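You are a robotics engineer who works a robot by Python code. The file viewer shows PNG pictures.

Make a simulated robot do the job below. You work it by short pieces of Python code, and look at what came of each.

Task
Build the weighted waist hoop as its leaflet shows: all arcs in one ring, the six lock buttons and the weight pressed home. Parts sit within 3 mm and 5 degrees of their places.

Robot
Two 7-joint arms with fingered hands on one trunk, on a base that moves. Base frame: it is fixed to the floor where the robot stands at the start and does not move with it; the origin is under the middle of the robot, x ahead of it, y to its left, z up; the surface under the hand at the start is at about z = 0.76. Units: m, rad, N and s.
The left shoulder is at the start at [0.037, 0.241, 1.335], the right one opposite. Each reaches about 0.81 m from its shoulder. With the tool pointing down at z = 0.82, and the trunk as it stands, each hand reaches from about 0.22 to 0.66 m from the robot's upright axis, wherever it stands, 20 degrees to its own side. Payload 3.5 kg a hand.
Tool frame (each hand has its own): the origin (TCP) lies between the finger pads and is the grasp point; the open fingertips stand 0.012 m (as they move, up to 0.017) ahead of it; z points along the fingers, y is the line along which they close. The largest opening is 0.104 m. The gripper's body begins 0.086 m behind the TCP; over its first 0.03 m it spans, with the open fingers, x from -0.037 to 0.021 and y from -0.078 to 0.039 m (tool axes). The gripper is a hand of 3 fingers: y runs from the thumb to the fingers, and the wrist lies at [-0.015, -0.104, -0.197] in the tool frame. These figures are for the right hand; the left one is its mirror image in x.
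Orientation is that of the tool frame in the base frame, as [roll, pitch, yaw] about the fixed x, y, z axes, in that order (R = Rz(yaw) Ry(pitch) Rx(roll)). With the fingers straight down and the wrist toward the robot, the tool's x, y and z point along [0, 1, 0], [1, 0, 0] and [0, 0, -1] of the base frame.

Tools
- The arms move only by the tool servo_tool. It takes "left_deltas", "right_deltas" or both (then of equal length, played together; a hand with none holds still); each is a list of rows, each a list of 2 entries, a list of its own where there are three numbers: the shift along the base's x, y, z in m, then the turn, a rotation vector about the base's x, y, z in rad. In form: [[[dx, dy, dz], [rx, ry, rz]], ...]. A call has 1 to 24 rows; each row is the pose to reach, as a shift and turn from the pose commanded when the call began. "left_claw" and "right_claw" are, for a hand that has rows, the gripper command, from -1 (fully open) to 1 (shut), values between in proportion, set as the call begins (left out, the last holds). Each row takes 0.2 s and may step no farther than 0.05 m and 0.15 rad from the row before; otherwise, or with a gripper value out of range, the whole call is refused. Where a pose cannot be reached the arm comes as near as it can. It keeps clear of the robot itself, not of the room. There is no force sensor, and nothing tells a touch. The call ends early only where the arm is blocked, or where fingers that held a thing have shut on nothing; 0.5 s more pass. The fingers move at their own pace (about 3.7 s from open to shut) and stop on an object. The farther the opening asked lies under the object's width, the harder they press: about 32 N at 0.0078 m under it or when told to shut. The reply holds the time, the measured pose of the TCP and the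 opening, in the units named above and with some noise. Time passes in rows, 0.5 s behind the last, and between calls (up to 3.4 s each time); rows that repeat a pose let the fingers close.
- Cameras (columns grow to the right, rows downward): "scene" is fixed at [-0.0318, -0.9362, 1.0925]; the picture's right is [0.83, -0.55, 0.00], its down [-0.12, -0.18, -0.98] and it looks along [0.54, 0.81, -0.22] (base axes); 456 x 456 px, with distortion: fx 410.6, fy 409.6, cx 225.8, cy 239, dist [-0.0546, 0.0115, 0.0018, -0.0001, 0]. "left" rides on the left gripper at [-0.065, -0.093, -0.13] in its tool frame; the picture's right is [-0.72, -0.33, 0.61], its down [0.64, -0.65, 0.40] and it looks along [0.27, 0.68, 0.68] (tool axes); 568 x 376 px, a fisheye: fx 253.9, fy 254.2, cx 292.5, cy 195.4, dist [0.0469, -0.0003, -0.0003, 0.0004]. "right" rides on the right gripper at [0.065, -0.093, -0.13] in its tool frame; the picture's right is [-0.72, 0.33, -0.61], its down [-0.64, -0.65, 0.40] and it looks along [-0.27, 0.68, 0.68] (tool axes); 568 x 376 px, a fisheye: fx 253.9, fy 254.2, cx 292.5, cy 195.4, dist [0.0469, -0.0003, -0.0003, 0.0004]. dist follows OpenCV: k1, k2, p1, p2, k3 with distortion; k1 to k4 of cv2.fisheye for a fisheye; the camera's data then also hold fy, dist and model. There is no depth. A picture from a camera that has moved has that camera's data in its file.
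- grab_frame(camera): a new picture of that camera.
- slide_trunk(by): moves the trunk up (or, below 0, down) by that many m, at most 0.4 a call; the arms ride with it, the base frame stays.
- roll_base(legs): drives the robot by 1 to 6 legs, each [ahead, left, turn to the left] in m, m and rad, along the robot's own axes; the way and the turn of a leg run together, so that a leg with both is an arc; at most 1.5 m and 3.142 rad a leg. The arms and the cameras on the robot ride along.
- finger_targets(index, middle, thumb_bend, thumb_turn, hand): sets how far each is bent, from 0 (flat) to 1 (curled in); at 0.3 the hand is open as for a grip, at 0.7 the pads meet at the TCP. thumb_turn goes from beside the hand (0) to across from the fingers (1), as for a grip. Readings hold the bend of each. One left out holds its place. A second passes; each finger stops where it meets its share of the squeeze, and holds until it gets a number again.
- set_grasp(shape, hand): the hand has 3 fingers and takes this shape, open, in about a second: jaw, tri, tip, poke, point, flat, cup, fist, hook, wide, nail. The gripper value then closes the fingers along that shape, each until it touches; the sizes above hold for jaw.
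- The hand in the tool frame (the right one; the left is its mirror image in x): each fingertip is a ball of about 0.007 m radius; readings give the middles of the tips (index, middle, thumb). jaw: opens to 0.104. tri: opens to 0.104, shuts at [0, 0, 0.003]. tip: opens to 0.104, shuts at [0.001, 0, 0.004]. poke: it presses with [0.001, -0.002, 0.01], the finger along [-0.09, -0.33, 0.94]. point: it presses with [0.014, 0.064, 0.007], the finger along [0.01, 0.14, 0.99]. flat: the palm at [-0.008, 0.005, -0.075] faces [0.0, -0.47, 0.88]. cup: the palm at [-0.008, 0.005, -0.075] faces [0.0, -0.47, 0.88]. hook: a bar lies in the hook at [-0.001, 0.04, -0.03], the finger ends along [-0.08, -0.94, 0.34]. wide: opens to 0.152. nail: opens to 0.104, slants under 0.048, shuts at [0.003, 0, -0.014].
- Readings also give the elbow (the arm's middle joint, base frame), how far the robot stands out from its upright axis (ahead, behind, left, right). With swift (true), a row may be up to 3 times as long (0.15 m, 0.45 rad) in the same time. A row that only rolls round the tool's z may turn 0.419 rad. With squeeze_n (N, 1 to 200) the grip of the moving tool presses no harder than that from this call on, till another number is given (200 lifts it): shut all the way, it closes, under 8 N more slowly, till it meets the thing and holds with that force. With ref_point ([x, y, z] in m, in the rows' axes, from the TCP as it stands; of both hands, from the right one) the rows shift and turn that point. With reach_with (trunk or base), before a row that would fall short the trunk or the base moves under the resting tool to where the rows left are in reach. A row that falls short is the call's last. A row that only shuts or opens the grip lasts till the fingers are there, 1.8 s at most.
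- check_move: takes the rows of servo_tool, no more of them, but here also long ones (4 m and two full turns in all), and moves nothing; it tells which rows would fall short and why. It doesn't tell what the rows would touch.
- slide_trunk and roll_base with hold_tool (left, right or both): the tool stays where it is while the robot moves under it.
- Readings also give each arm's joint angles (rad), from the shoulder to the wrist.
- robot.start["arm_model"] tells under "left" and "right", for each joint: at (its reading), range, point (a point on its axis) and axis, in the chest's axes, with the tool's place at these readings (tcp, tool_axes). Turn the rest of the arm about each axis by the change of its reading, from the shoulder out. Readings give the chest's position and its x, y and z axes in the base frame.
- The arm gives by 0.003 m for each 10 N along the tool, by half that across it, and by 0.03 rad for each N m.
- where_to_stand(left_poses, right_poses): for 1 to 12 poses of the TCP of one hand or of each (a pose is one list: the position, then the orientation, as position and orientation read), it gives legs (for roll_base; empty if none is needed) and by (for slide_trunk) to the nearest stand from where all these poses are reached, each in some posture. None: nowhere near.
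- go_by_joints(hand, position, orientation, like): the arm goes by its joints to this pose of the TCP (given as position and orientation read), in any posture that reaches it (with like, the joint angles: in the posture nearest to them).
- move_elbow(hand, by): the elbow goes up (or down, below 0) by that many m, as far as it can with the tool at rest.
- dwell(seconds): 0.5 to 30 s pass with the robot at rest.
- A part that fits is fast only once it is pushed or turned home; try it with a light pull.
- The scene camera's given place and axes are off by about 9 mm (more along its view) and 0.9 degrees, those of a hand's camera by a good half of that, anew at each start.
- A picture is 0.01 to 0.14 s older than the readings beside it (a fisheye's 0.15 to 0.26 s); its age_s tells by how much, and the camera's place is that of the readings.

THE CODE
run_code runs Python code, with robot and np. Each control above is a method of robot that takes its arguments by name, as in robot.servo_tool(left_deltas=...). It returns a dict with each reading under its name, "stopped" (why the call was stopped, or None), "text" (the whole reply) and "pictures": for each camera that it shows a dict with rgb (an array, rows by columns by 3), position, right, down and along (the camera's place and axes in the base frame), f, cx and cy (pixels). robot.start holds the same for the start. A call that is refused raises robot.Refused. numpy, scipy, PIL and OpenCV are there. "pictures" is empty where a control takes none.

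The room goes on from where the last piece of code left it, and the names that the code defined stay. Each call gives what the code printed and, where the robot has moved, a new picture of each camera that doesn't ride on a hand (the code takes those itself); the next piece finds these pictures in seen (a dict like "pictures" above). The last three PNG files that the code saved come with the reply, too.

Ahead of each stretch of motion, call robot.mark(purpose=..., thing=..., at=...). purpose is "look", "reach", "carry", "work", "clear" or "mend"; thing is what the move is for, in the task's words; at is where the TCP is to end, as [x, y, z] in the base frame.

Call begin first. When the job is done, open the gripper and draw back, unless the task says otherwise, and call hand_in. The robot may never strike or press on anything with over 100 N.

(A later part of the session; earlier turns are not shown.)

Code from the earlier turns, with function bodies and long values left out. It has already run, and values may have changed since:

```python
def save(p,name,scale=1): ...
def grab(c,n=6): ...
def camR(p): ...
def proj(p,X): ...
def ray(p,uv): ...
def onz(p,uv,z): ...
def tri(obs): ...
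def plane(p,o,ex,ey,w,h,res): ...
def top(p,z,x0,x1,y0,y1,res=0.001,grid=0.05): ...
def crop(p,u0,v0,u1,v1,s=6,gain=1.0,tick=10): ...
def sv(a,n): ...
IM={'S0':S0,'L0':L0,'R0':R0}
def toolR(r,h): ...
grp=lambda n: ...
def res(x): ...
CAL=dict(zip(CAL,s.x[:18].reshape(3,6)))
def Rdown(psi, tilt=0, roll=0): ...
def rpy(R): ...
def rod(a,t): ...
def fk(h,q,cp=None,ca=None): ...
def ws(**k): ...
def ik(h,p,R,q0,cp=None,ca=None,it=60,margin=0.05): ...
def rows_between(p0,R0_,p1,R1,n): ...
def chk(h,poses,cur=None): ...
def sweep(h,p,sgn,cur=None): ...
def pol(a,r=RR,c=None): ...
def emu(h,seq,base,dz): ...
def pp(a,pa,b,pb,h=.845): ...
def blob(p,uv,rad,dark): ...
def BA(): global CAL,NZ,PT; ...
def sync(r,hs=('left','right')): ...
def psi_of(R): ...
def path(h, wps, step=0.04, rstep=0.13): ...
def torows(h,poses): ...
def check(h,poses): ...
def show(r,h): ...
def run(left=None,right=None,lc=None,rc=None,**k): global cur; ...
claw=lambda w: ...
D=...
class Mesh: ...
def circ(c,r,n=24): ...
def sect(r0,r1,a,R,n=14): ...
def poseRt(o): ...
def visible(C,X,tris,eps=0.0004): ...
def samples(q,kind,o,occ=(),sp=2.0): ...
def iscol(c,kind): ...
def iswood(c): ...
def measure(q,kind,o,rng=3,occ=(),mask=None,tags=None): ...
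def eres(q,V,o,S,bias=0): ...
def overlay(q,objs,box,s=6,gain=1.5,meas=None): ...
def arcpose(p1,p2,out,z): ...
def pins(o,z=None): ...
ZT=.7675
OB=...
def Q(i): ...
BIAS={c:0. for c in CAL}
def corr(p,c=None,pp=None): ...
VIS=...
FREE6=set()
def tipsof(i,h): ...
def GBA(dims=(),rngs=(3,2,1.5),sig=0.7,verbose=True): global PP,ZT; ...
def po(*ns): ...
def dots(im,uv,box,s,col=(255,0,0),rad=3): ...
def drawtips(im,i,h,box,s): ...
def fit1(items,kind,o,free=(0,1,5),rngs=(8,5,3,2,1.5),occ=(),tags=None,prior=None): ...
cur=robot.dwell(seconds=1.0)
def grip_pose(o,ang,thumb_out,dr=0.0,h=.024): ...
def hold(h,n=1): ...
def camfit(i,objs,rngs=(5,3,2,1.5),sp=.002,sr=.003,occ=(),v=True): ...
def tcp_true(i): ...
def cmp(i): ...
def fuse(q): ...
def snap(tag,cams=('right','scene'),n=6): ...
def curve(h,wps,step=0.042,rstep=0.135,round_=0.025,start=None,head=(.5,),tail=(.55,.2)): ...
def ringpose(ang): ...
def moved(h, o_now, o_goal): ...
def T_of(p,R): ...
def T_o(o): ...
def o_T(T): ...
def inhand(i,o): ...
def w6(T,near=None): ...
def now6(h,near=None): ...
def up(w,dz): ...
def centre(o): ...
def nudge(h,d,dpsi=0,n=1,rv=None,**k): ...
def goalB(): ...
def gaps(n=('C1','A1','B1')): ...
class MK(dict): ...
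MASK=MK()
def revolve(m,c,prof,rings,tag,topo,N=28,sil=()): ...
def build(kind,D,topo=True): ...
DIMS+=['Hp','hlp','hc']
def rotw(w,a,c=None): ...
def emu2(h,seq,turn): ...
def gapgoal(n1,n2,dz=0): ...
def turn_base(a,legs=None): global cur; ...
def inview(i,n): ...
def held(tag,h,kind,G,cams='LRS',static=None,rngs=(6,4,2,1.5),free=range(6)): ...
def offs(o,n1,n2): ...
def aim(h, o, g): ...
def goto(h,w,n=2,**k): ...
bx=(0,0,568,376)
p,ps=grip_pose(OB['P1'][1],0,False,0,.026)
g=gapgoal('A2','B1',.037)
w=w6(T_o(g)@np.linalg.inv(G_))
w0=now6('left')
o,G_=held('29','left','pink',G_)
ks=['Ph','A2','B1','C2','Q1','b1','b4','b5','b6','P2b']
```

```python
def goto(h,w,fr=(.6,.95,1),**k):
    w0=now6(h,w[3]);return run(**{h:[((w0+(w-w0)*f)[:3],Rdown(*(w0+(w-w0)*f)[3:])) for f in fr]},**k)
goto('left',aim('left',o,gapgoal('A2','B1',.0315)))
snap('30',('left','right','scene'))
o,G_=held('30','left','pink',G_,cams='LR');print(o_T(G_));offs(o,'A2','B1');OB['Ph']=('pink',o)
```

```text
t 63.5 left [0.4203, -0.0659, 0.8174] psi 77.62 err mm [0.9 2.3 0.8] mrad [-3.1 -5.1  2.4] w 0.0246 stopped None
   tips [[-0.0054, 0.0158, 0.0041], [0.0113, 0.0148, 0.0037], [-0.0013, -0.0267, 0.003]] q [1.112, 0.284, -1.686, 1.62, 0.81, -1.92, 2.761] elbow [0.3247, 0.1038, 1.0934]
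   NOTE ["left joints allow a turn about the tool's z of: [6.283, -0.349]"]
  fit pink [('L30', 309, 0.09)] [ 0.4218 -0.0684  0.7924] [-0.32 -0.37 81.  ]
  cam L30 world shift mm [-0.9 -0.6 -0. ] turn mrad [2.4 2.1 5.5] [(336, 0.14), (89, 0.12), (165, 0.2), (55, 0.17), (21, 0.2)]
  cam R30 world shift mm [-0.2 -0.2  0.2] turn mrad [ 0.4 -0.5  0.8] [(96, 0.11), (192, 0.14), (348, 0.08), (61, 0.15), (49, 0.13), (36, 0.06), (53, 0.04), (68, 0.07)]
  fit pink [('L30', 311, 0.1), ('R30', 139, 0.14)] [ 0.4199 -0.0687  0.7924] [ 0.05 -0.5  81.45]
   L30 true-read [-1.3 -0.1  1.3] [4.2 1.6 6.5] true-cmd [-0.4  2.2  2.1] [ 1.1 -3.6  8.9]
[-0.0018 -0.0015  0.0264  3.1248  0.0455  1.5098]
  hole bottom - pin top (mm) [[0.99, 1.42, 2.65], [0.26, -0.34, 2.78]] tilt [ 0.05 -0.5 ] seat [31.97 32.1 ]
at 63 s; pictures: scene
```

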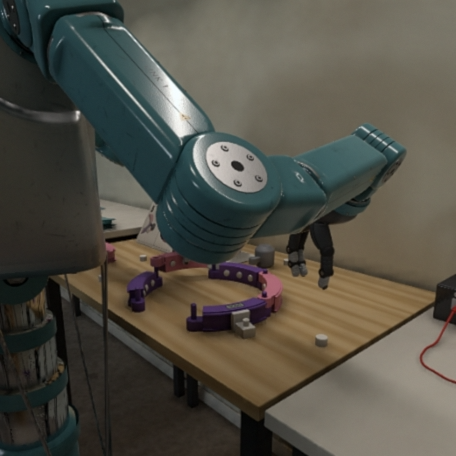

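```python
o[5]=np.radians(81.2)
w=aim('left',o,gapgoal('A2','B1',.0305))
robot.mark(purpose='work',thing='pink arc',at=[float(w[0]),float(w[1]),.785])
def pose6(w): return (np.array(w[:3]),Rdown(*w[3:]))
run(left=[pose6(up(w,-d)) for d in(0,.0015,.004,.008,.012,.014,.0143)])
snap('31',('left','right','scene'))
o,G_=held('31','left','pink',G_,cams='LR');print(o_T(G_));offs(o,'A2','B1');OB['Ph']=('pink',o)
fit1(['R31','S31','L31'],*OB['B1'],rngs=(2,1.5),occ=[OB['Ph']]);fit1(['R31','S31'],*OB['A2'],rngs=(2,1.5),occ=[OB['Ph'],OB['Q1']]);po('B1','A2')
sv(overlay(Q('L31'),[OB[k] for k in ks],(180,120,500,376),4,1.3),'a.png')
```

```text
t 65.1 left [0.4189, -0.0677, 0.7985] psi 76.89 err mm [-0.1  1.1 -2.1] mrad [-2.  -2.8 -2.6] w 0.0231 stopped None
   tips [[-0.0072, 0.0159, 0.0041], [0.0105, 0.016, 0.0029], [-0.0003, -0.0258, 0.0028]] q [1.086, 0.274, -1.702, 1.578, 0.78, -1.873, 2.742] elbow [0.3218, 0.0995, 1.0867]
   NOTE ["left joints allow a turn about the tool's z of: [6.283, -0.524]"]
  fit pink [('L31', 287, 0.09)] [ 0.4207 -0.0713  0.7726] [-1.65  1.38 77.79]
  cam L31 world shift mm [ 0.7 -0.5  3.6] turn mrad [0.6 0.8 5.1] [(161, 0.38), (90, 0.18), (127, 0.17), (31, 0.12)]
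  cam R31 world shift mm [-0.5 -0.2  0.5] turn mrad [ 0.5 -0.8  1.6] [(80, 0.27), (163, 0.26), (347, 0.08), (57, 0.3), (50, 0.18), (51, 0.07), (54, 0.05), (71, 0.09)]
  fit pink [('L31', 286, 0.1), ('R31', 100, 0.26)] [ 0.4206 -0.0719  0.776 ] [-1.42  1.36 78.2 ]
   L31 true-read [ 0.3 -0.7  4. ] [1.1 1.6 5.3] true-cmd [0.2 0.4 1.9] [-0.9 -1.2  2.7]
[-0.0025 -0.0017  0.0266  3.1     0.025   1.5529]
  hole bottom - pin top (mm) [[-0.57, -4.93, -11.19], [0.23, 1.61, -14.91]] tilt [-1.42  1.36] seat [18.14 14.41]
  fit purple [('R31', 167, 0.16), ('S31', 91, 0.11), ('L31', 99, 0.16)] [ 0.2806 -0.123   0.7602] [  0.     0.   142.39]
  fit purple [('R31', 79, 0.11), ('S31', 78, 0.13)] [ 0.5374 -0.1663  0.7602] [ 0.    0.   23.34]
B1 [ 0.28   -0.1234  0.7602] [  0.     0.   141.41]
A2 [ 0.5367 -0.1634  0.7602] [ 0.    0.   21.92]
at 65 s; pictures: scene, a.png
```

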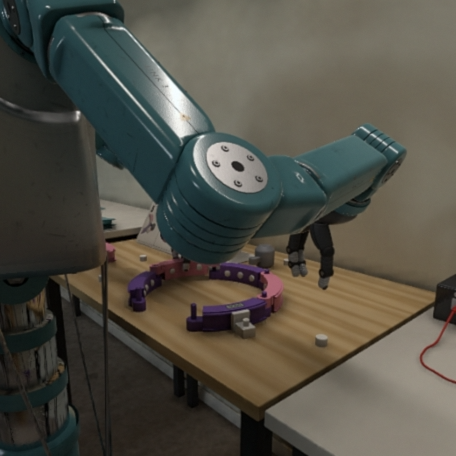

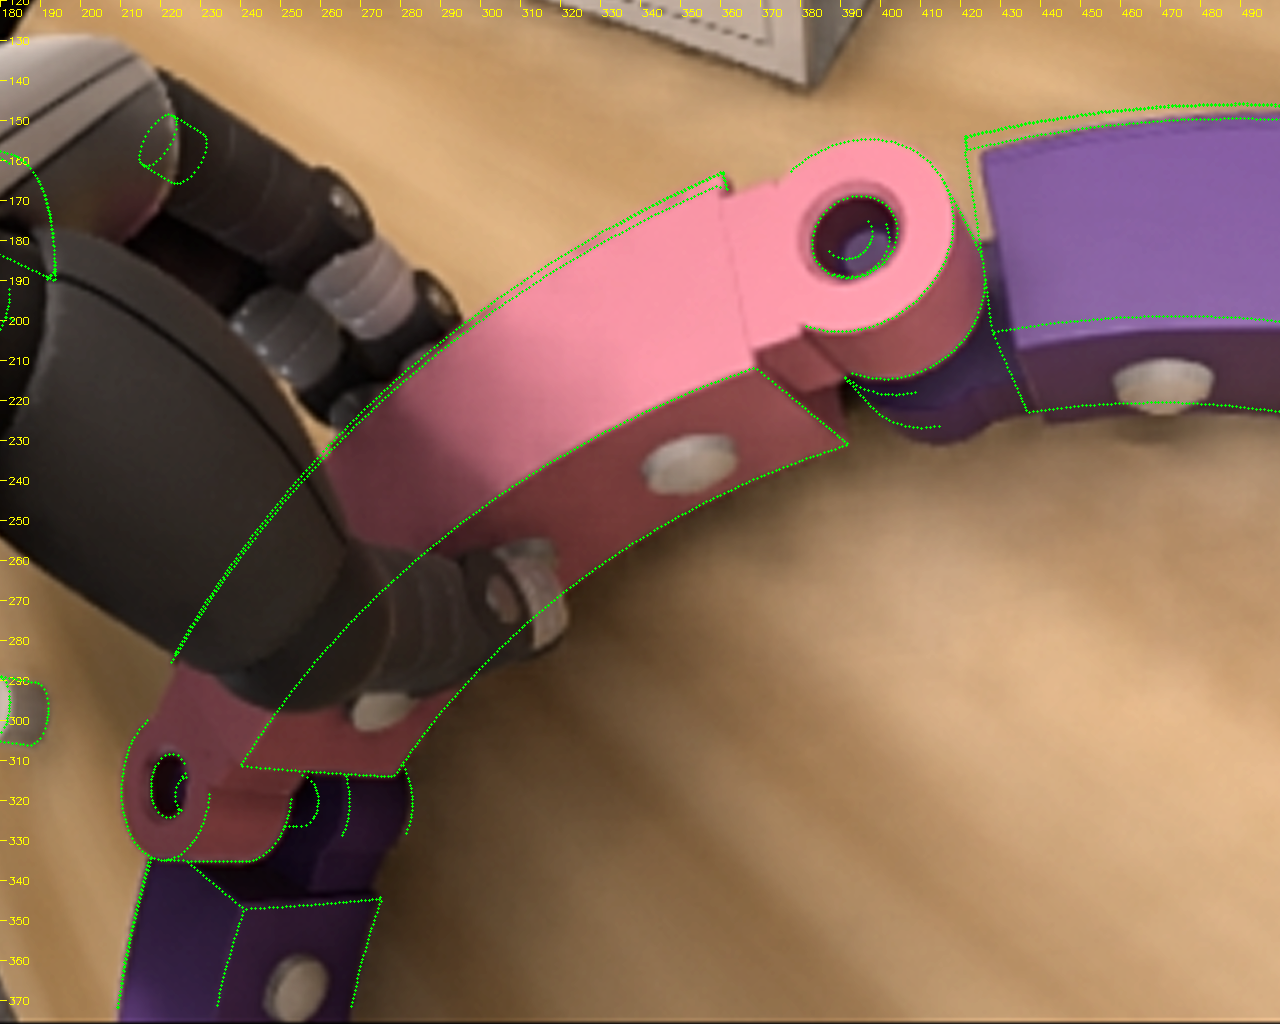

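```python
def LBA(ims,free,fixed,rngs=(5,3,2,1.5),sp=.001,sr=.002,sig=.7,v=True,extra=None):
    # free: {name: dofs}
    Vs={k:build(k,D,False).V for k in{OB[n][0] for n in list(free)+list(fixed)}};alln=list(free)+[n for n in fixed if n not in free]
    for rng in rngs:
        M={}
        for i in ims:
            for n in alln:
                if i[0]!='S' and not inview(i,n): continue
                if i[0]=='S' and n not in free: continue
                S=measure(Q(i),*OB[n],rng=rng if i[0]!='S' else min(rng,3),occ=[OB[k] for k in alln if k!=n and np.linalg.norm(OB[k][1][:3]-OB[n][1][:3])<.33],mask=MASK.get(i))
                if S is not None and len(S['I'])>5: M[i,n]=S
        X={('nz',i):NZ.get(i,np.zeros(6)).copy() for i in ims if i[0]!='S'};X.update({('ob',n):OB[n][1][list(d)].copy() for n,d in free.items()})
        def op(n):
            o=OB[n][1].copy()
            if n in free:o[list(free[n])]=X['ob',n]
            return o
        B=[(lambda i=i,n=n,S=S:eres(corr(IM[i],CAL[IM[i]['cam']]+X.get(('nz',i),0)),Vs[OB[n][0]],op(n),S,BIAS[IM[i]['cam']])/sig,[k for k in(('nz',i),('ob',n)) if k in X],rng/4/sig,(i,n)) for (i,n),S in M.items()]
        for k in X: B.append(((lambda k=k:X[k]/np.r_[[sp]*3,[sr]*3]) if k[0]=='nz' else (lambda k=k,m=X[k].copy():(X[k]-m)/.05),[k],1e9,None))
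        for f,ns in extra or []: B.append((lambda f=f,ns=ns:f(*[op(n) for n in ns]),[('ob',n) for n in ns if n in free],1e9,None))
        idx={};n_=0
        for k in X: idx[k]=np.arange(n_,n_+len(X[k]));n_+=len(X[k])
        for it in range(5):
            Hs=np.zeros((n_,n_));gv=np.zeros(n_)
            for f,ks,c,_ in B:
                if not ks: continue
                r0=f();cols=[]
                for k in ks:
                    for j in range(len(X[k])):
                        o=X[k][j];X[k][j]=o+1e-6;cols.append((f()-r0)/1e-6);X[k][j]=o
                J=np.array(cols).T;w=1/(1+(r0/(c*(2 if it==0 else 1)))**2);ii=np.concatenate([idx[k] for k in ks])
                Hs[np.ix_(ii,ii)]+=J.T@(J*w[:,None]);gv[ii]+=J.T@(w*r0)
            dx=-np.linalg.solve(Hs,gv)
            for k in X: X[k]+=dx[idx[k]]
        for n in free: OB[n]=(OB[n][0],op(n))
        for i in ims:
            if i[0]!='S': NZ[i]=X['nz',i]
    if v:
        for i in ims: print('  ',i,{b[3][1]:(len(b[0]()),round(float(np.median(np.abs(b[0]()))*sig),2)) for b in B if b[3] and b[3][0]==i})
        po(*free)
PL=(0,1,5)
for a,b in(('rA','A2'),('rB','B1'),('rC','C2'),('r1','Q1'),('r2','Ph')): OB[a]=(OB[b][0],OB[b][1].copy())
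OB['rA'][1][[0,1,5]]=[.5374,-.1663,np.radians(23.3)];NZ.pop('L31')
LOOSE=['b1','W','b2','b3','b4','b5','b6','P2b']
LBA(['L31','R31','S31'],dict(rA=PL,rB=PL,rC=PL,r1=PL,r2=range(6)),LOOSE);cmp('L31')
offs(OB['r2'][1],'rA','rB');offs(OB['r1'][1],'rC','rA');gaps(('rC','rA','rB'))
ks=['rA','rB','rC','r1','r2']+LOOSE
sv(overlay(Q('L31'),[OB[k] for k in ks],(150,0,568,376),3,1.3),'a.png');sv(overlay(Q('R31'),[OB[k] for k in ks],(170,0,380,200),6),'b.png')
```

```text
L31 {'rA': (323, 0.15), 'rB': (97, 0.12), 'r2': (286, 0.11), 'W': (128, 0.14), 'b5': (29, 0.23)}
   R31 {'rA': (78, 0.1), 'rB': (168, 0.11), 'rC': (347, 0.08), 'r1': (59, 0.13), 'r2': (101, 0.21), 'b1': (50, 0.14), 'b4': (51, 0.05), 'b5': (54, 0.06), 'P2b': (68, 0.08)}
   S31 {'rA': (81, 0.08), 'rB': (87, 0.08), 'rC': (199, 0.1), 'r1': (96, 0.1), 'r2': (55, 0.34)}
rA [ 0.5372 -0.1661  0.7602] [ 0.    0.   23.45]
rB [ 0.2806 -0.1228  0.7602] [  0.     0.   142.65]
rC [ 0.3734 -0.3649  0.7602] [  0.     0.   -98.26]
r1 [ 0.5143 -0.3117  0.7602] [  0.     0.   -40.83]
r2 [ 0.4202 -0.0714  0.7757] [-1.49  1.33 78.06]
   L31 true-read [-0.1 -0.3  3.8] [ 1.1 -0.6  2.3] true-cmd [-0.3  0.8  1.8] [-1.  -3.4 -0.3]
  hole bottom - pin top (mm) [[0.06, -0.63, -11.35], [0.16, 0.38, -15.25]] tilt [-1.49  1.33] seat [17.98 14.08]
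  hole bottom - pin top (mm) [[-0.52, 0.48, -29.32], [-0.51, 1.13, -29.32]] tilt [0. 0.] seat [0. 0.]
gaps CA AB BC [np.float64(149.51), np.float64(149.84), np.float64(148.63)] [array([ 0.395 , -0.2164]), array([ 0.3996, -0.2258]), array([ 0.3999, -0.2138])]
at 65 s; pictures: a.png, b.png
```

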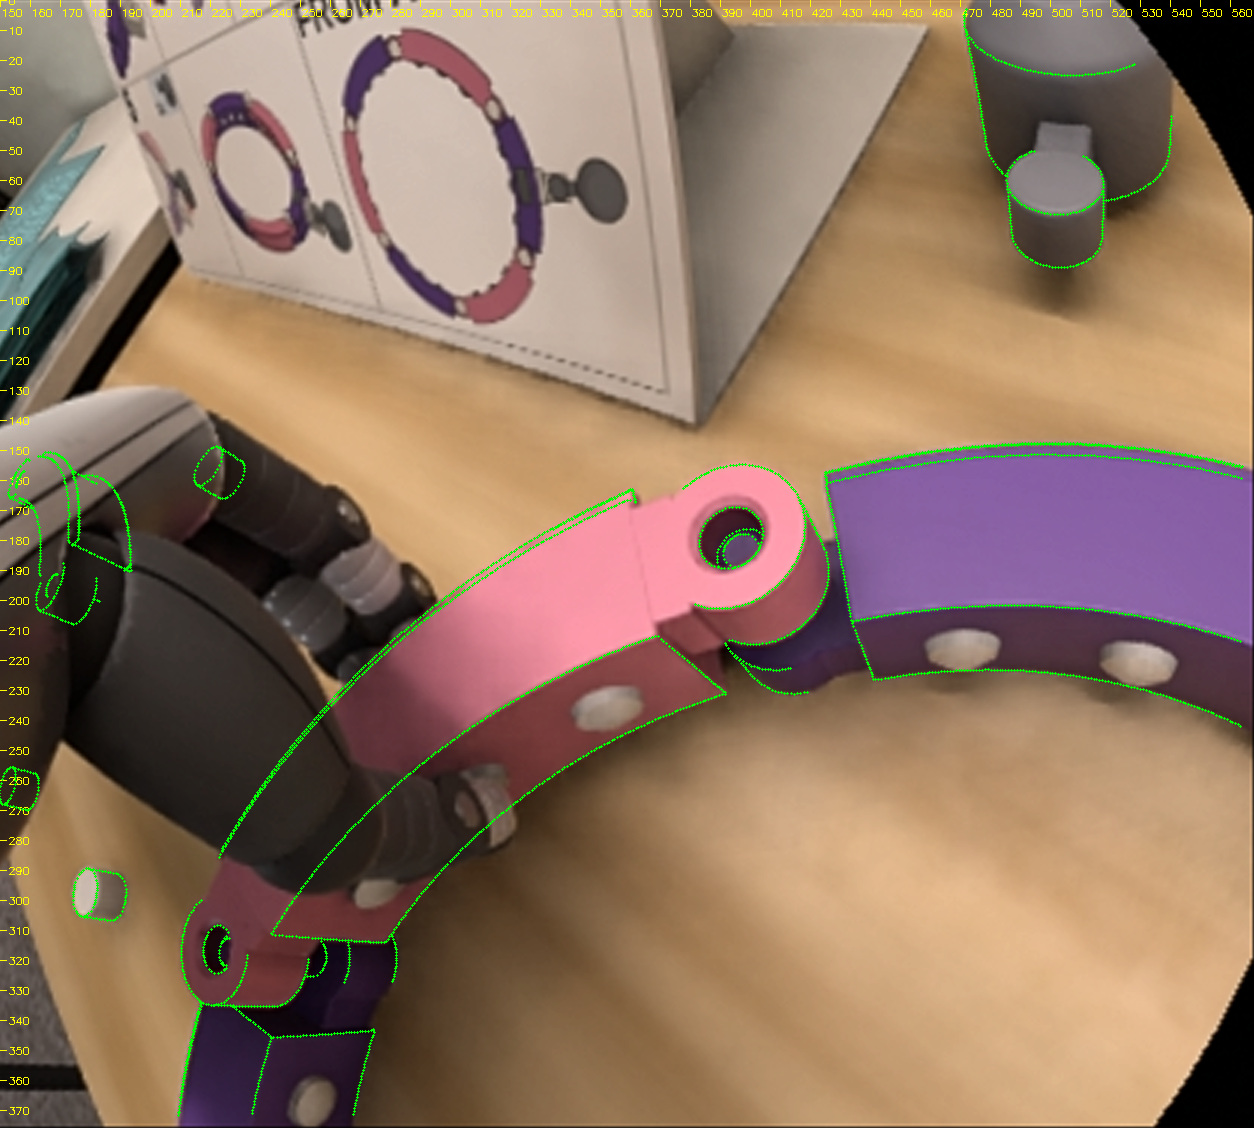

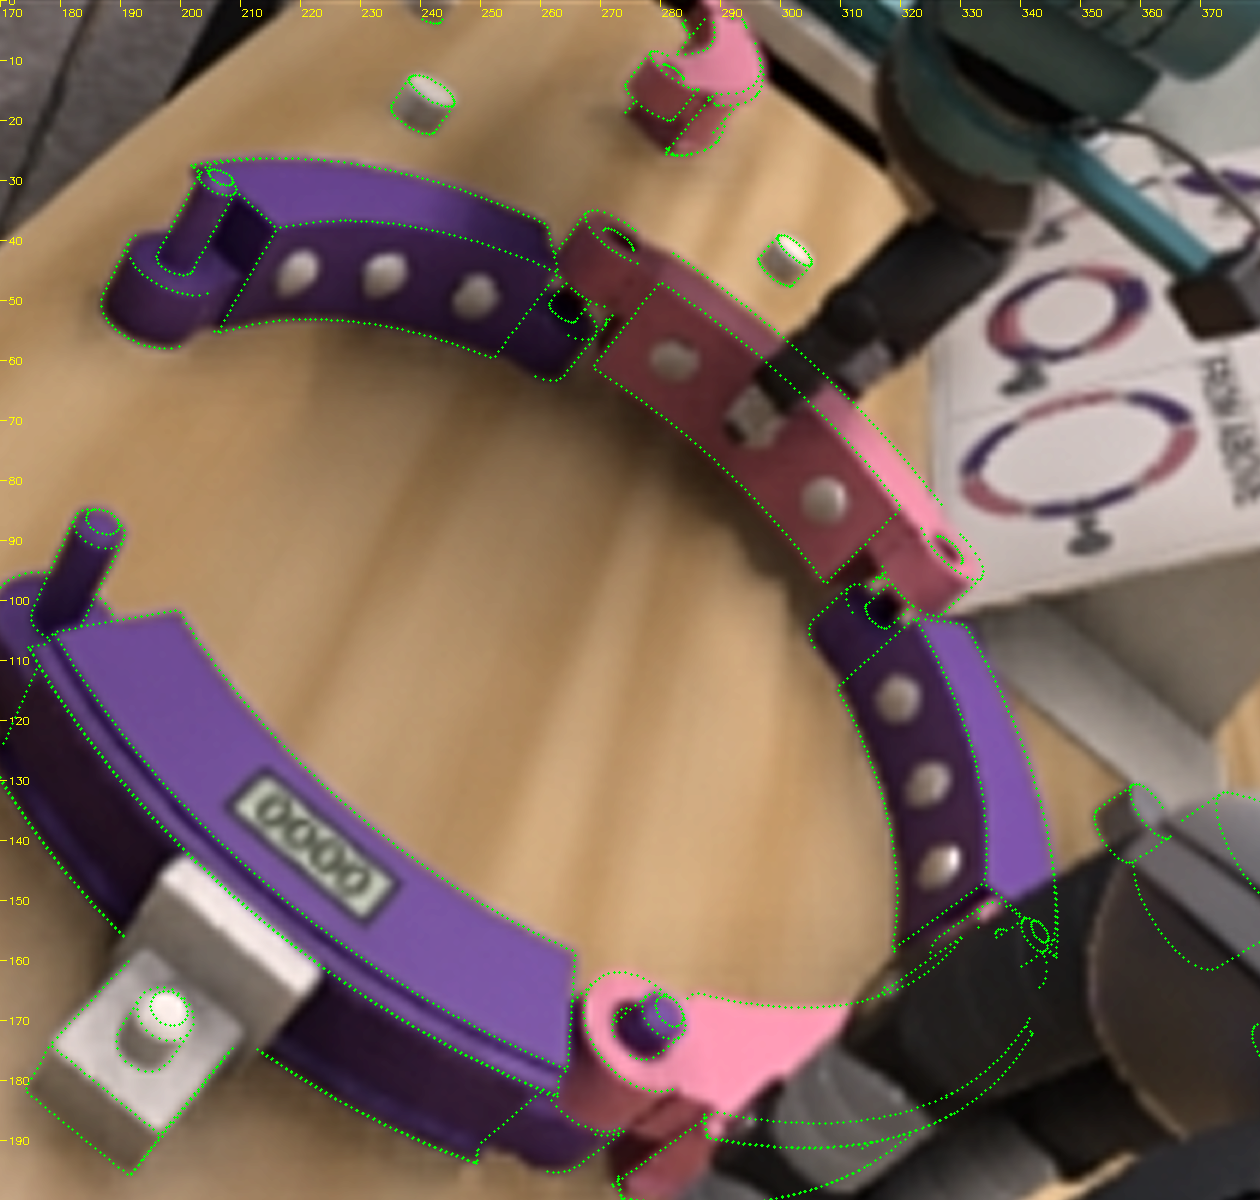

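```python
def ideal(k,dz=0):
    c=centre(OB['rC'][1]);a=np.degrees(OB['rC'][1][5])+60*k
    return np.r_[pol(a,.15,c),ZT+dz,0,0,np.radians(a)]
RING=['rC','r1','rA','r2','rB','r3']
def shape():
    P_=np.vstack([pins(OB[n][1])[:,:2] for n in('rC','rA','rB')]);I_=np.vstack([pins(ideal(k))[:,:2] for k in(0,2,4)])
    print('  pins vs counter frame mm',np.round((P_-I_)*1e3,1).tolist())
    print('  parts vs counter frame',{n:(round(float(np.linalg.norm(OB[n][1][:2]-ideal(k)[:2])*1e3),1),round(float((np.degrees(OB[n][1][5]-ideal(k)[5])+180)%360-180),2)) for k,n in enumerate(RING) if n in OB})
    a=P_-P_.mean(0);b=I_-I_.mean(0);t=np.arctan2((b[:,0]*a[:,1]-b[:,1]*a[:,0]).sum(),(a*b).sum());Rz=np.array([[np.cos(t),-np.sin(t)],[np.sin(t),np.cos(t)]])
    print('  best hexagon: centre',P_.mean(0),'turn %.2f'%np.degrees(t),'pin errors',np.round(np.linalg.norm(a-b@Rz.T,axis=1)*1e3,1),'radii',np.round(np.linalg.norm(a,axis=1)*1e3,1))
def ringfit(tag,free,cams='LRS',**k):
    LBA([c+tag for c in cams],{**{n:PL for n in RING if n in OB},**free},LOOSE,**k);gaps(('rC','rA','rB'));shape()
def follow(n,i,G):
    OB[n]=(OB[n][0],fit1([i],OB[n][0],o_T(T_of(*tcp_true(i))@G),free=range(6),rngs=(6,4,2)))
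shape();G_=inhand('L31',OB['r2'][1])
g=ideal(3,.005);g[3:5]=OB['r2'][1][3:5]*.5
w=aim('left',OB['r2'][1],g);print(w,now6('left'))
goto('left',w,(.2,.45,.7,.9,.99,1))
snap('32',('left','right','scene'))
follow('r2','L32',G_);ringfit('32',dict(r2=range(6)),rngs=(7,5,3,2,1.5));G_=inhand('L32',OB['r2'][1]);print(o_T(G_));offs(OB['r2'][1],'rA','rB')
```

```text
pins vs counter frame mm [[0.0, 0.0], [0.0, 0.0], [5.2, -4.9], [1.1, -6.7], [2.7, 1.7], [4.6, 0.3]]
  parts vs counter frame {'rC': (0.0, 0.0), 'r1': (2.8, -2.58), 'rA': (6.0, 1.7), 'r2': (5.0, -3.68), 'rB': (3.5, 0.9)}
  best hexagon: centre [ 0.3972 -0.218 ] turn -0.84 pin errors [0.6 2.4 3.5 4.7 3.  2. ] radii [150.2 147.7 153.4 145.3 152.9 148. ]
[ 0.4155 -0.0658  0.7901 80.7436 -2.1142  1.7433] [ 0.419  -0.0688  0.8006 77.0404 -2.7638  0.9871]
t 66.5 left [0.4171, -0.0652, 0.7896] psi 80.59 err mm [ 1.6  0.6 -0.5] mrad [-2.2  3.  -2.8] w 0.0231 stopped None
   tips [[-0.0087, 0.0162, 0.0038], [0.0105, 0.016, 0.0029], [0.0011, -0.0259, 0.0034]] q [1.059, 0.258, -1.688, 1.524, 0.794, -1.878, 2.763] elbow [0.3149, 0.0962, 1.0804]
   NOTE ["left joints allow a turn about the tool's z of: [6.283, -0.524]"]
  fit pink [('L32', 270, 0.15)] [ 0.4176 -0.0682  0.7633] [-0.58  0.02 79.02]
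   L32 {'rA': (349, 0.15), 'r2': (251, 0.12), 'rB': (115, 0.13), 'W': (95, 0.18), 'b5': (18, 0.12)}
   R32 {'rC': (352, 0.08), 'r1': (60, 0.13), 'rA': (81, 0.11), 'r2': (107, 0.09), 'rB': (178, 0.09), 'b1': (50, 0.12), 'b4': (52, 0.05), 'b5': (53, 0.05), 'P2b': (63, 0.08)}
   S32 {'rC': (199, 0.1), 'r1': (97, 0.11), 'rA': (82, 0.09), 'r2': (80, 0.2), 'rB': (104, 0.09)}
rC [ 0.3734 -0.3649  0.7602] [  0.     0.   -98.26]
r1 [ 0.5139 -0.3106  0.7602] [  0.    0.  -39.2]
rA [ 0.5343 -0.1626  0.7602] [ 0.    0.   23.62]
r2 [ 0.4158 -0.0675  0.7631] [-0.26 -0.16 79.21]
rB [ 0.2793 -0.1224  0.7602] [  0.     0.   144.97]
gaps CA AB BC [np.float64(150.6), np.float64(149.93), np.float64(147.43)] [array([ 0.3949, -0.2165]), array([ 0.3969, -0.2227]), array([ 0.4022, -0.2085])]
  pins vs counter frame mm [[-0.0, 0.0], [-0.0, 0.0], [2.6, -1.3], [-2.0, -3.2], [-0.6, 4.7], [6.2, -0.4]]
  parts vs counter frame {'rC': (0.0, 0.0), 'r1': (1.7, -0.94), 'rA': (1.6, 1.88), 'r2': (0.9, -2.53), 'rB': (2.5, 3.24)}
  best hexagon: centre [ 0.396  -0.2165] turn -0.19 pin errors [0.7 0.6 1.8 4.4 5.  5.2] radii [150.6 149.6 151.7 145.7 155.  144.8]
[-0.0023 -0.0017  0.0268  3.1038  0.0432  1.5934]
  hole bottom - pin top (mm) [[-0.21, 0.6, -26.1], [-0.54, -0.73, -26.78]] tilt [-0.26 -0.16] seat [3.22 2.53]
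at 67 s; pictures: scene
```

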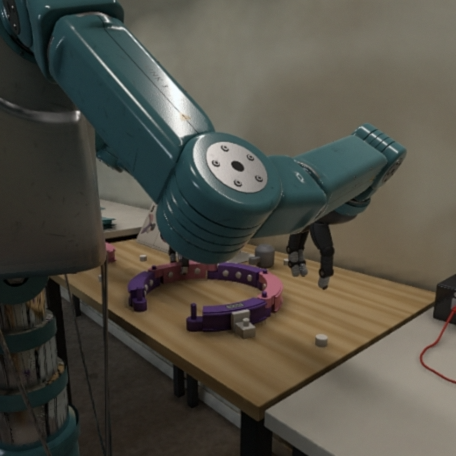

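```python
g=np.r_[.4183,-.0687,ZT+.002,0,0,np.radians(81.6)]
w=aim('left',OB['r2'][1],g);print(w,now6('left'))
goto('left',w,(.35,.7,.95,1))
snap('33',('left','right','scene'))
follow('r2','L33',G_);ringfit('33',dict(r2=range(6)),rngs=(7,5,3,2,1.5));G_=inhand('L33',OB['r2'][1]);print(o_T(G_));offs(OB['r2'][1],'rA','rB')
```

```text
[ 0.418  -0.067   0.7891 83.143  -2.2664  2.0085] [ 0.4155 -0.0658  0.7901 80.7436 -2.1142  1.7433]
t 67.6 left [0.4185, -0.0657, 0.7884] psi 83.05 err mm [ 0.5  1.3 -0.7] mrad [-0.3 -2.  -1.5] w 0.0231 stopped None
   tips [[-0.0076, 0.0158, 0.0037], [0.0112, 0.0156, 0.0042], [-0.0014, -0.0266, 0.0024]] q [1.052, 0.246, -1.669, 1.492, 0.805, -1.887, 2.782] elbow [0.3163, 0.0919, 1.0745]
   NOTE ["left joints allow a turn about the tool's z of: [6.283, -0.349]"]
  fit pink [('L33', 259, 0.12)] [ 0.4195 -0.0691  0.7627] [-0.16 -0.19 83.53]
   L33 {'rA': (340, 0.14), 'r2': (241, 0.12), 'rB': (123, 0.09), 'W': (100, 0.18), 'b4': (18, 0.08), 'b5': (12, 0.05)}
   R33 {'rC': (351, 0.07), 'r1': (64, 0.15), 'rA': (86, 0.13), 'r2': (110, 0.11), 'rB': (183, 0.12), 'b1': (50, 0.1), 'b4': (52, 0.04), 'b5': (53, 0.04), 'P2b': (68, 0.08)}
   S33 {'rC': (193, 0.09), 'r1': (91, 0.11), 'rA': (78, 0.11), 'r2': (81, 0.13), 'rB': (104, 0.12)}
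rC [ 0.3734 -0.3649  0.7602] [  0.     0.   -98.26]
r1 [ 0.5133 -0.3098  0.7602] [  0.     0.   -38.13]
rA [ 0.5362 -0.1608  0.7602] [ 0.    0.   20.99]
r2 [ 0.4184 -0.0689  0.7626] [ 0.15 -0.43 83.64]
rB [ 0.2794 -0.1261  0.7602] [  0.     0.   141.55]
gaps CA AB BC [np.float64(150.57), np.float64(149.84), np.float64(146.98)] [array([ 0.395 , -0.2165]), array([ 0.3961, -0.2145]), array([ 0.3969, -0.2194])]
  pins vs counter frame mm [[0.0, 0.0], [0.0, 0.0], [0.9, 0.0], [2.7, 0.7], [2.4, -2.8], [2.0, -2.4]]
  parts vs counter frame {'rC': (0.0, 0.0), 'r1': (0.7, 0.14), 'rA': (1.9, -0.75), 'r2': (2.1, 1.91), 'rB': (3.4, -0.19)}
  best hexagon: centre [ 0.3963 -0.2172] turn -0.04 pin errors [1.4 1.5 1.  2.  2.3 1.9] radii [150.3 148.8 149.4 152.  147.7 149.1]
[-0.0026 -0.0016  0.0268  3.1096  0.0468  1.5577]
  hole bottom - pin top (mm) [[0.22, 0.62, -27.25], [-0.11, -0.83, -26.86]] tilt [ 0.15 -0.43] seat [2.07 2.46]
at 68 s; pictures: scene
```

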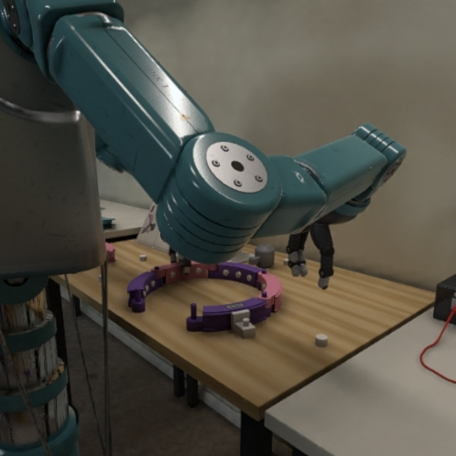

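```python
g=ideal(3,.001);g[0]+=.0003;g[5]+=np.radians(.2)
w=aim('left',OB['r2'][1],g);w0=now6('left');print(w,w0)
run(left=[pose6(v) for v in(w0+(w-w0)*.6,w,up(w,-.0015),up(w,-.003),up(w,-.0032))])
snap('34',('left','right','scene'))
follow('r2','L34',G_);ringfit('34',dict(r2=range(6)),rngs=(7,5,3,2,1.5));G_=inhand('L34',OB['r2'][1]);print(o_T(G_));offs(OB['r2'][1],'rA','rB')
```

```text
[ 0.4164 -0.0659  0.7877 81.4299 -2.6982  1.8548] [ 0.418  -0.067   0.7891 83.143  -2.2664  2.0085]
t 68.7 left [0.4161, -0.0644, 0.7862] psi 81.40 err mm [-0.3  1.5  1.7] mrad [-3.8 -1.8 -0.4] w 0.0229 stopped None
   tips [[-0.0076, 0.0158, 0.0037], [0.0107, 0.0154, 0.0034], [-0.0016, -0.0266, 0.003]] q [1.049, 0.262, -1.677, 1.51, 0.789, -1.868, 2.765] elbow [0.3155, 0.0975, 1.0783]
   NOTE ["left joints allow a turn about the tool's z of: [6.283, -0.524]"]
  fit pink [('L34', 249, 0.15)] [ 0.418  -0.0679  0.7613] [ 0.16 -0.21 84.32]
   L34 {'rA': (350, 0.16), 'r2': (237, 0.11), 'rB': (131, 0.07), 'W': (96, 0.2), 'b4': (9, 0.14), 'b5': (14, 0.18)}
   R34 {'rC': (352, 0.08), 'r1': (62, 0.13), 'rA': (84, 0.09), 'r2': (121, 0.09), 'rB': (183, 0.11), 'b1': (50, 0.1), 'b4': (52, 0.05), 'b5': (53, 0.04), 'P2b': (67, 0.07)}
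   S34 {'rC': (197, 0.1), 'r1': (95, 0.1), 'rA': (75, 0.09), 'r2': (77, 0.15), 'rB': (106, 0.08)}
rC [ 0.3734 -0.3649  0.7602] [  0.     0.   -98.26]
r1 [ 0.5126 -0.3085  0.7602] [  0.     0.   -37.22]
rA [ 0.5352 -0.1589  0.7602] [ 0.    0.   20.18]
r2 [ 0.4179 -0.0669  0.7603] [-0.17 -0.17 83.94]
rB [ 0.2792 -0.1263  0.7602] [  0.     0.   141.78]
gaps CA AB BC [np.float64(150.67), np.float64(149.92), np.float64(146.72)] [array([ 0.3949, -0.2165]), array([ 0.3944, -0.2107]), array([ 0.397 , -0.2191])]
  pins vs counter frame mm [[0.0, 0.0], [0.0, 0.0], [-1.2, 1.7], [2.7, 3.2], [2.0, -2.6], [2.1, -2.7]]
  parts vs counter frame {'rC': (0.0, 0.0), 'r1': (0.9, 1.04), 'rA': (2.2, -1.56), 'r2': (1.8, 2.2), 'rB': (3.4, 0.04)}
  best hexagon: centre [ 0.3958 -0.2165] turn 0.19 pin errors [1.4 1.4 2.5 3.6 2.8 2.5] radii [150.5 149.6 147.7 153.6 147.2 148.5]
[-0.003  -0.0014  0.0267  3.1049  0.0513  1.5259]
  hole bottom - pin top (mm) [[-0.21, 0.66, -29.02], [-0.27, 0.79, -29.47]] tilt [-0.17 -0.17] seat [ 0.29 -0.16]
at 69 s; pictures: scene
```

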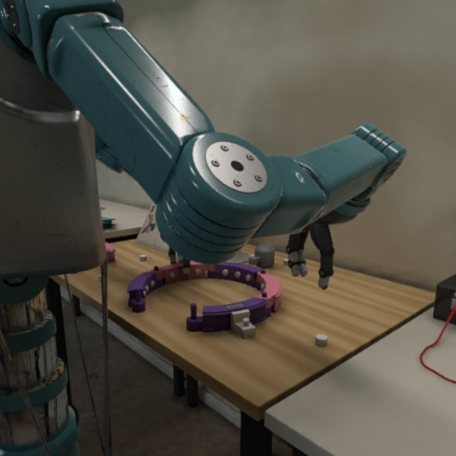

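```python
g=ideal(3,0);g[3:5]=OB['r2'][1][3:5];g[5]+=np.radians(1.2)
w=aim('left',OB['r2'][1],g);w[2]=now6('left')[2]+.0012
goto('left',w,(.4,.8,.98,1),lc=claw(.024),squeeze_n=200)
snap('35',('left','right','scene'))
follow('r2','L35',G_);ringfit('35',dict(r2=range(6)),rngs=(7,5,3,2,1.5));G_=inhand('L35',OB['r2'][1]);print(o_T(G_));offs(OB['r2'][1],'rA','rB');print(cur['left_bend'])
```

```text
t 70.0 left [0.4157, -0.0649, 0.7867] psi 80.42 err mm [0.7 2.2 1. ] mrad [-2.2 -4.   0. ] w 0.0251 stopped None
   tips [[-0.0059, 0.0172, 0.0044], [0.0106, 0.0158, 0.0038], [0.0, -0.0258, 0.0033]] q [1.065, 0.258, -1.705, 1.517, 0.801, -1.854, 2.772] elbow [0.3164, 0.0961, 1.0809]
   NOTE ["left joints allow a turn about the tool's z of: [6.283, -0.524]"]
  fit pink [('L35', 255, 0.12)] [ 0.4173 -0.0672  0.7617] [-0.2  -0.14 83.63]
   L35 {'rA': (350, 0.14), 'r2': (234, 0.1), 'rB': (127, 0.07), 'W': (94, 0.17), 'b4': (6, 0.27)}
   R35 {'rC': (349, 0.07), 'r1': (63, 0.15), 'rA': (87, 0.09), 'r2': (117, 0.11), 'rB': (181, 0.1), 'b1': (50, 0.12), 'b4': (52, 0.05), 'b5': (53, 0.05), 'P2b': (73, 0.08)}
   S35 {'rC': (197, 0.11), 'r1': (95, 0.07), 'rA': (76, 0.1), 'r2': (80, 0.15), 'rB': (108, 0.08)}
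rC [ 0.3734 -0.3649  0.7602] [  0.     0.   -98.26]
r1 [ 0.5125 -0.3085  0.7602] [  0.     0.   -37.21]
rA [ 0.5347 -0.1587  0.7602] [ 0.    0.   20.62]
r2 [ 0.4167 -0.0671  0.7603] [-0.26 -0.13 83.61]
rB [ 0.2787 -0.1261  0.7602] [  0.     0.   142.23]
gaps CA AB BC [np.float64(150.9), np.float64(149.82), np.float64(146.57)] [array([ 0.3949, -0.2164]), array([ 0.3943, -0.2115]), array([ 0.3972, -0.218 ])]
  pins vs counter frame mm [[-0.0, -0.0], [-0.0, -0.0], [-1.1, 2.0], [1.6, 3.1], [1.1, -2.1], [2.1, -2.8]]
  parts vs counter frame {'rC': (0.0, 0.0), 'r1': (0.9, 1.04), 'rA': (2.2, -1.12), 'r2': (0.9, 1.87), 'rB': (3.0, 0.48)}
  best hexagon: centre [ 0.3956 -0.2164] turn 0.30 pin errors [1.3 1.4 2.2 3.  2.2 2.6] radii [150.4 149.8 148.  153.  147.9 148.1]
[-0.0027 -0.0006  0.0262  3.1053  0.0496  1.5152]
  hole bottom - pin top (mm) [[-0.56, 0.09, -28.93], [-0.7, 0.37, -29.62]] tilt [-0.26 -0.13] seat [ 0.39 -0.31]
[0.62, 0.63, 0.57, 1.0]
at 70 s; pictures: scene
```

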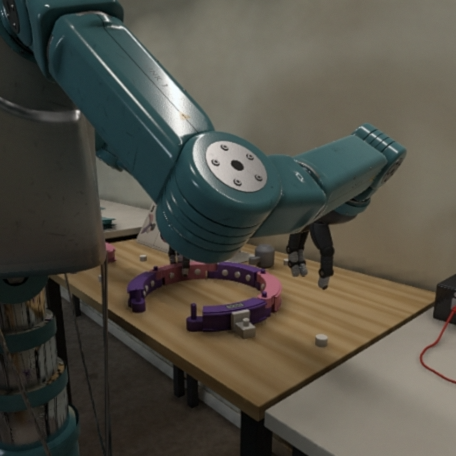

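```python
w=now6('left')+[0,-.0005,.0006,-1.9,0,0]
goto('left',w,(.4,.8,.98,1))
snap('36',('left','right','scene'))
follow('r2','L36',G_);ringfit('36',dict(r2=range(6)),rngs=(7,5,3,2,1.5));G_=inhand('L36',OB['r2'][1]);print(o_T(G_));offs(OB['r2'][1],'rA','rB');print(cur['left_bend'])
```

```text
t 71.4 left [0.416, -0.0654, 0.7869] psi 78.64 err mm [1.  2.2 0.6] mrad [-3.3 -3.8  2.2] w 0.0252 stopped None
   tips [[-0.0059, 0.0178, 0.0036], [0.0117, 0.0154, 0.0037], [0.0, -0.0271, 0.0034]] q [1.068, 0.26, -1.714, 1.529, 0.792, -1.847, 2.754] elbow [0.3181, 0.0994, 1.0853]
   NOTE ["left joints allow a turn about the tool's z of: [6.283, -0.524]"]
  fit pink [('L36', 266, 0.12)] [ 0.4177 -0.0682  0.7606] [-0.11 -0.26 82.88]
   L36 {'rA': (353, 0.15), 'r2': (246, 0.11), 'rB': (113, 0.06), 'W': (84, 0.21), 'b5': (8, 0.15)}
   R36 {'rC': (349, 0.07), 'r1': (63, 0.13), 'rA': (88, 0.11), 'r2': (121, 0.09), 'rB': (179, 0.09), 'b1': (50, 0.12), 'b4': (52, 0.05), 'b5': (53, 0.05), 'P2b': (68, 0.08)}
   S36 {'rC': (197, 0.1), 'r1': (95, 0.08), 'rA': (75, 0.08), 'r2': (89, 0.14), 'rB': (106, 0.09)}
rC [ 0.3734 -0.3649  0.7602] [  0.     0.   -98.26]
r1 [ 0.5126 -0.3084  0.7602] [  0.     0.   -37.13]
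rA [ 0.534  -0.1593  0.7602] [ 0.    0.   21.65]
r2 [ 0.4162 -0.0685  0.7602] [-0.17 -0.17 82.76]
rB [ 0.2781 -0.1264  0.7602] [  0.     0.   142.69]
gaps CA AB BC [np.float64(151.02), np.float64(149.22), np.float64(146.11)] [array([ 0.395 , -0.2165]), array([ 0.3946, -0.2146]), array([ 0.3974, -0.2174])]
  pins vs counter frame mm [[0.0, 0.0], [0.0, 0.0], [-0.4, 1.6], [-0.2, 1.7], [0.1, -1.8], [2.1, -3.4]]
  parts vs counter frame {'rC': (0.0, 0.0), 'r1': (1.0, 1.13), 'rA': (1.6, -0.09), 'r2': (0.6, 1.02), 'rB': (3.0, 0.95)}
  best hexagon: centre [ 0.3952 -0.2168] turn 0.40 pin errors [1.5 1.3 1.2 1.4 1.4 2.8] radii [149.9 149.6 149.1 151.3 148.6 147.8]
[-0.0026 -0.0008  0.0265  3.1055  0.0518  1.4981]
  hole bottom - pin top (mm) [[0.3, -0.92, -29.16], [-0.37, -0.05, -29.61]] tilt [-0.17 -0.17] seat [ 0.16 -0.3 ]
[0.61, 0.63, 0.56, 1.0]
at 71 s; pictures: scene
```

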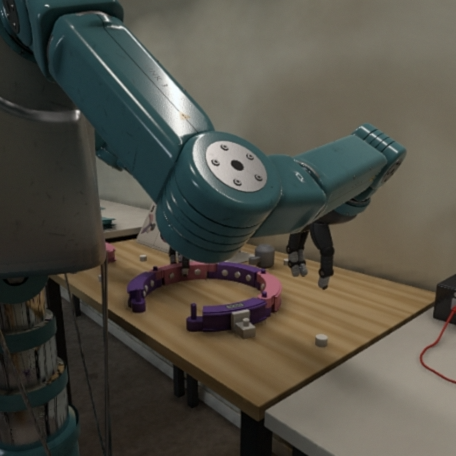

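```python
w0=now6('left')
robot.mark(purpose='clear',thing='pink arc',at=[float(w0[0]),float(w0[1]),.84])
run(left=hold('left'),lc=claw(.047))
fit1(['R36'],*OB['P2b'],rngs=(3,2,1.5))
p,ps=grip_pose(OB['P2b'][1],0,False,0,.026);print(p,ps)
robot.mark(purpose='reach',thing='pink arc',at=list(map(float,p)))
run(left=curve('left',[up(w0,.06),(p[0],p[1],.845,ps),(p[0],p[1],.822,ps)],step=.047,round_=[.022,.02]))
snap('37',('left','right','scene'))
OB['r2'][1][2:5]=[ZT,0,0];ringfit('37',dict(P2b=PL))
bx=(0,0,568,376);sv(drawtips(overlay(Q('L37'),[OB[k] for k in['P2b','b4']],bx,2,1.3),'L37','left',bx,2),'a.png')
```

```text
t 72.7 left [0.4153, -0.0658, 0.7859] psi 78.64 err mm [ 0.3  1.8 -0.4] mrad [-3.3 -3.8  2.2] w 0.0452 stopped None
   tips [[-0.0057, 0.0309, 0.0045], [0.011, 0.0304, 0.004], [-0.0001, -0.0313, 0.0035]] q [1.066, 0.262, -1.714, 1.532, 0.791, -1.848, 2.756] elbow [0.3161, 0.0987, 1.0853]
   NOTE ["left joints allow a turn about the tool's z of: [6.283, -0.524]"]
  fit pink [('R36', 67, 0.07)] [0.3176 0.2414 0.7602] [0.   0.   4.55]
[0.3177 0.2411 0.7862] 4.104818645695487
t 75.8 left [0.3174, 0.2416, 0.8217] psi 4.08 err mm [-0.3  0.5 -0.3] mrad [-3.  -0.8 -0.4] w 0.0452 stopped None
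   tips [[-0.0057, 0.0309, 0.0045], [0.011, 0.0304, 0.004], [-0.0001, -0.0313, 0.0035]] q [1.326, 1.646, -2.227, 2.093, -0.136, -0.501, 1.698] elbow [0.0643, 0.3468, 1.2364]
   NOTE ["left joints allow a turn about the tool's z of: [0.349, -1.92]"]
   L37 {'r2': (90, 0.08), 'P2b': (315, 0.08), 'b4': (53, 0.14), 'b6': (59, 0.15)}
   R37 {'rC': (351, 0.07), 'r1': (63, 0.14), 'rA': (79, 0.14), 'r2': (130, 0.1), 'rB': (185, 0.1), 'P2b': (68, 0.05), 'b1': (50, 0.13), 'b4': (52, 0.07), 'b5': (53, 0.05)}
   S37 {'rC': (199, 0.1), 'r1': (88, 0.08), 'rA': (71, 0.14), 'r2': (97, 0.08), 'rB': (106, 0.08), 'P2b': (26, 0.16)}
rC [ 0.3734 -0.3649  0.7602] [  0.     0.   -98.28]
r1 [ 0.5125 -0.3085  0.7602] [  0.    0.  -37.2]
rA [ 0.5365 -0.1668  0.7602] [ 0.    0.   19.62]
r2 [ 0.4157 -0.0693  0.7602] [ 0.    0.   82.77]
rB [ 0.2781 -0.1263  0.7602] [  0.     0.   142.67]
P2b [0.3176 0.2411 0.7602] [0.   0.   4.03]
gaps CA AB BC [np.float64(144.82), np.float64(154.73), np.float64(146.24)] [array([ 0.395 , -0.2164]), array([ 0.3952, -0.2172]), array([ 0.3974, -0.2172])]
  pins vs counter frame mm [[0.0, 0.0], [0.0, 0.0], [-0.6, -6.1], [4.5, -4.2], [0.1, -1.7], [2.1, -3.2]]
  parts vs counter frame {'rC': (0.0, 0.0), 'r1': (0.9, 1.08), 'rA': (6.2, -2.1), 'r2': (1.6, 1.05), 'rB': (2.9, 0.95)}
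  best hexagon: centre [ 0.396 -0.219] turn -0.57 pin errors [1.6 3.1 2.6 2.4 2.3 2.3] radii [148.6 147.3 148.9 150.9 151.1 148.9]
at 76 s; pictures: scene, a.png
```

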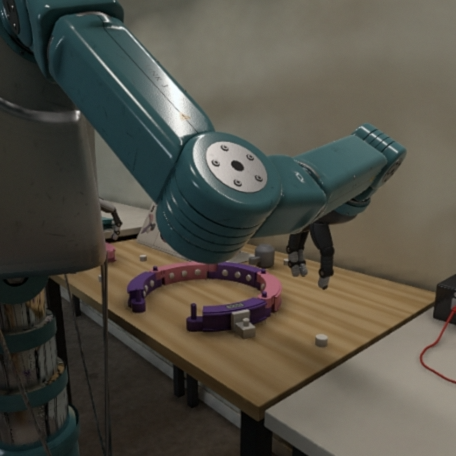

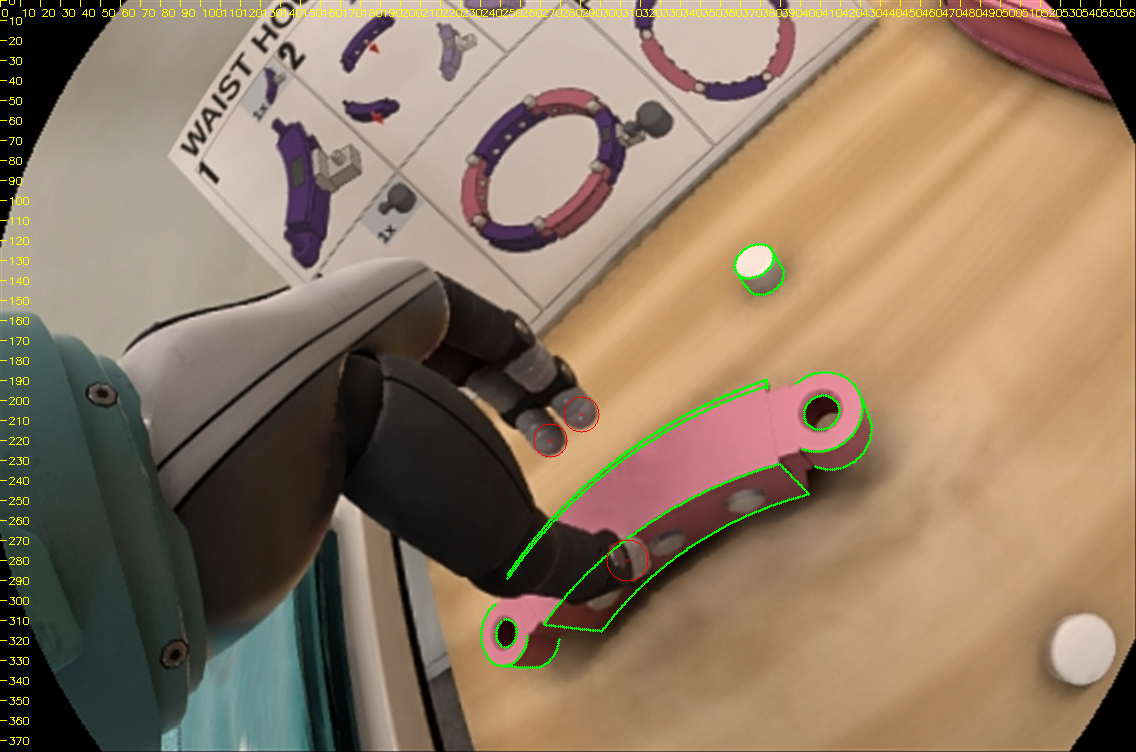

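```python
HINGE=[('rC','r1'),('r1','rA'),('rA','r2'),('r2','rB')]
def ringfit(tag,free,cams='LRS',**k):
    ex=[(lambda a,b:(pins(a,.03)[1]-pins(b,.03)[0])[:2]/.0004,ns) for ns in HINGE]
    k.setdefault('rngs',(3,2,1.5))
    LBA([c+tag for c in cams],{**{n:PL for n in RING if n in OB},**free},LOOSE,extra=ex,**k);gaps(('rC','rA','rB'));shape()
OB['rA'][1][[0,1,5]]=[.534,-.1593,np.radians(21.65)]
ringfit('37',{})
p,ps=grip_pose(OB['P2b'][1],0,False,0,.026)
run(left=curve('left',[(*(p-[.0005,.001,0]),ps)],step=.03))
run(left=hold('left'),lc=claw(.023))
snap('38',('left',))
o=fit1(['L38'],*OB['P2b'],free=range(6));G_=inhand('L38',o);print(o_T(G_),cur['left_bend']);LOOSE.remove('P2b')
g=gapgoal('rB','rC',.038);g[4]=np.radians(1.5);g[3]=np.radians(2.3)
w0=now6('left');w=w6(T_o(g)@np.linalg.inv(G_),-160);print(w)
ps_=curve('left',[up(w0,.07),(.37,-.02,.858,-100),(.33,-.24,.858,w[3]),up(w,.032),w],round_=[.025,.1,.04,.02],tail=(.55,.2,.04),rstep=.145)
print(len(ps_),check('left',ps_),check('left',ps_[:24]))
```

```text
L37 {'r2': (90, 0.08), 'b4': (53, 0.17), 'b6': (57, 0.14), 'P2b': (314, 0.08)}
   R37 {'rC': (351, 0.07), 'r1': (66, 0.15), 'rA': (87, 0.1), 'r2': (130, 0.1), 'rB': (186, 0.11), 'b1': (50, 0.14), 'b4': (51, 0.06), 'b5': (53, 0.04), 'P2b': (69, 0.05)}
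   S37 {'rC': (197, 0.1), 'r1': (92, 0.13), 'rA': (77, 0.1), 'r2': (101, 0.11), 'rB': (108, 0.08)}
rC [ 0.3734 -0.365   0.7602] [  0.     0.   -98.28]
r1 [ 0.5125 -0.3091  0.7602] [  0.     0.   -37.75]
rA [ 0.534  -0.1605  0.7602] [ 0.    0.   21.46]
r2 [ 0.416  -0.0689  0.7602] [ 0.    0.   82.71]
rB [ 0.2779 -0.1266  0.7602] [  0.     0.   142.76]
gaps CA AB BC [np.float64(149.96), np.float64(149.81), np.float64(146.02)] [array([ 0.395 , -0.2165]), array([ 0.3944, -0.2154]), array([ 0.3973, -0.2174])]
  pins vs counter frame mm [[0.0, -0.0], [0.0, 0.0], [-0.7, 0.5], [-0.1, 0.7], [-0.2, -1.8], [1.9, -3.5]]
  parts vs counter frame {'rC': (0.0, 0.0), 'r1': (0.4, 0.53), 'rA': (0.6, -0.26), 'r2': (1.0, 0.99), 'rB': (3.0, 1.04)}
  best hexagon: centre [ 0.3951 -0.2172] turn 0.32 pin errors [1.5 1.  1.  1.  0.9 2.8] radii [149.6 149.3 149.  151.  149.1 147.9]
t 76.7 left [0.318, 0.2405, 0.7873] psi 4.08 err mm [0.9 0.4 1.1] mrad [-1.1  1.5  0.8] w 0.0452 stopped None
   tips [[-0.0057, 0.0309, 0.0045], [0.011, 0.0304, 0.004], [-0.0001, -0.0313, 0.0035]] q [1.269, 1.517, -2.29, 1.986, -0.37, -0.532, 1.99] elbow [0.0981, 0.3433, 1.2214]
   NOTE ["left joints allow a turn about the tool's z of: [0.349, -2.094]"]
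t 78.1 left [0.3166, 0.241, 0.7867] psi 4.14 err mm [-0.5  0.9  0.5] mrad [-3.2  2.4  1.8] w 0.0242 stopped None
   tips [[-0.0064, 0.02, 0.0039], [0.0103, 0.0219, 0.0036], [0.0012, -0.0224, 0.0035]] q [1.271, 1.517, -2.288, 1.99, -0.36, -0.531, 1.979] elbow [0.0977, 0.3442, 1.223]
   NOTE ["left joints allow a turn about the tool's z of: [0.349, -1.92]"]
  fit pink [('L38', 287, 0.09)] [0.3192 0.2407 0.7608] [-0.19 -1.78  2.01]
[-0.0012  0.0022  0.0271  3.1398  0.0327  1.608 ] [0.6, 0.6, 0.59, 1.0]
[   0.2572   -0.2734    0.8254 -156.2719   -3.2808    2.5309]
26 every row is in reach every row is in reach
at 78 s; pictures: scene
```

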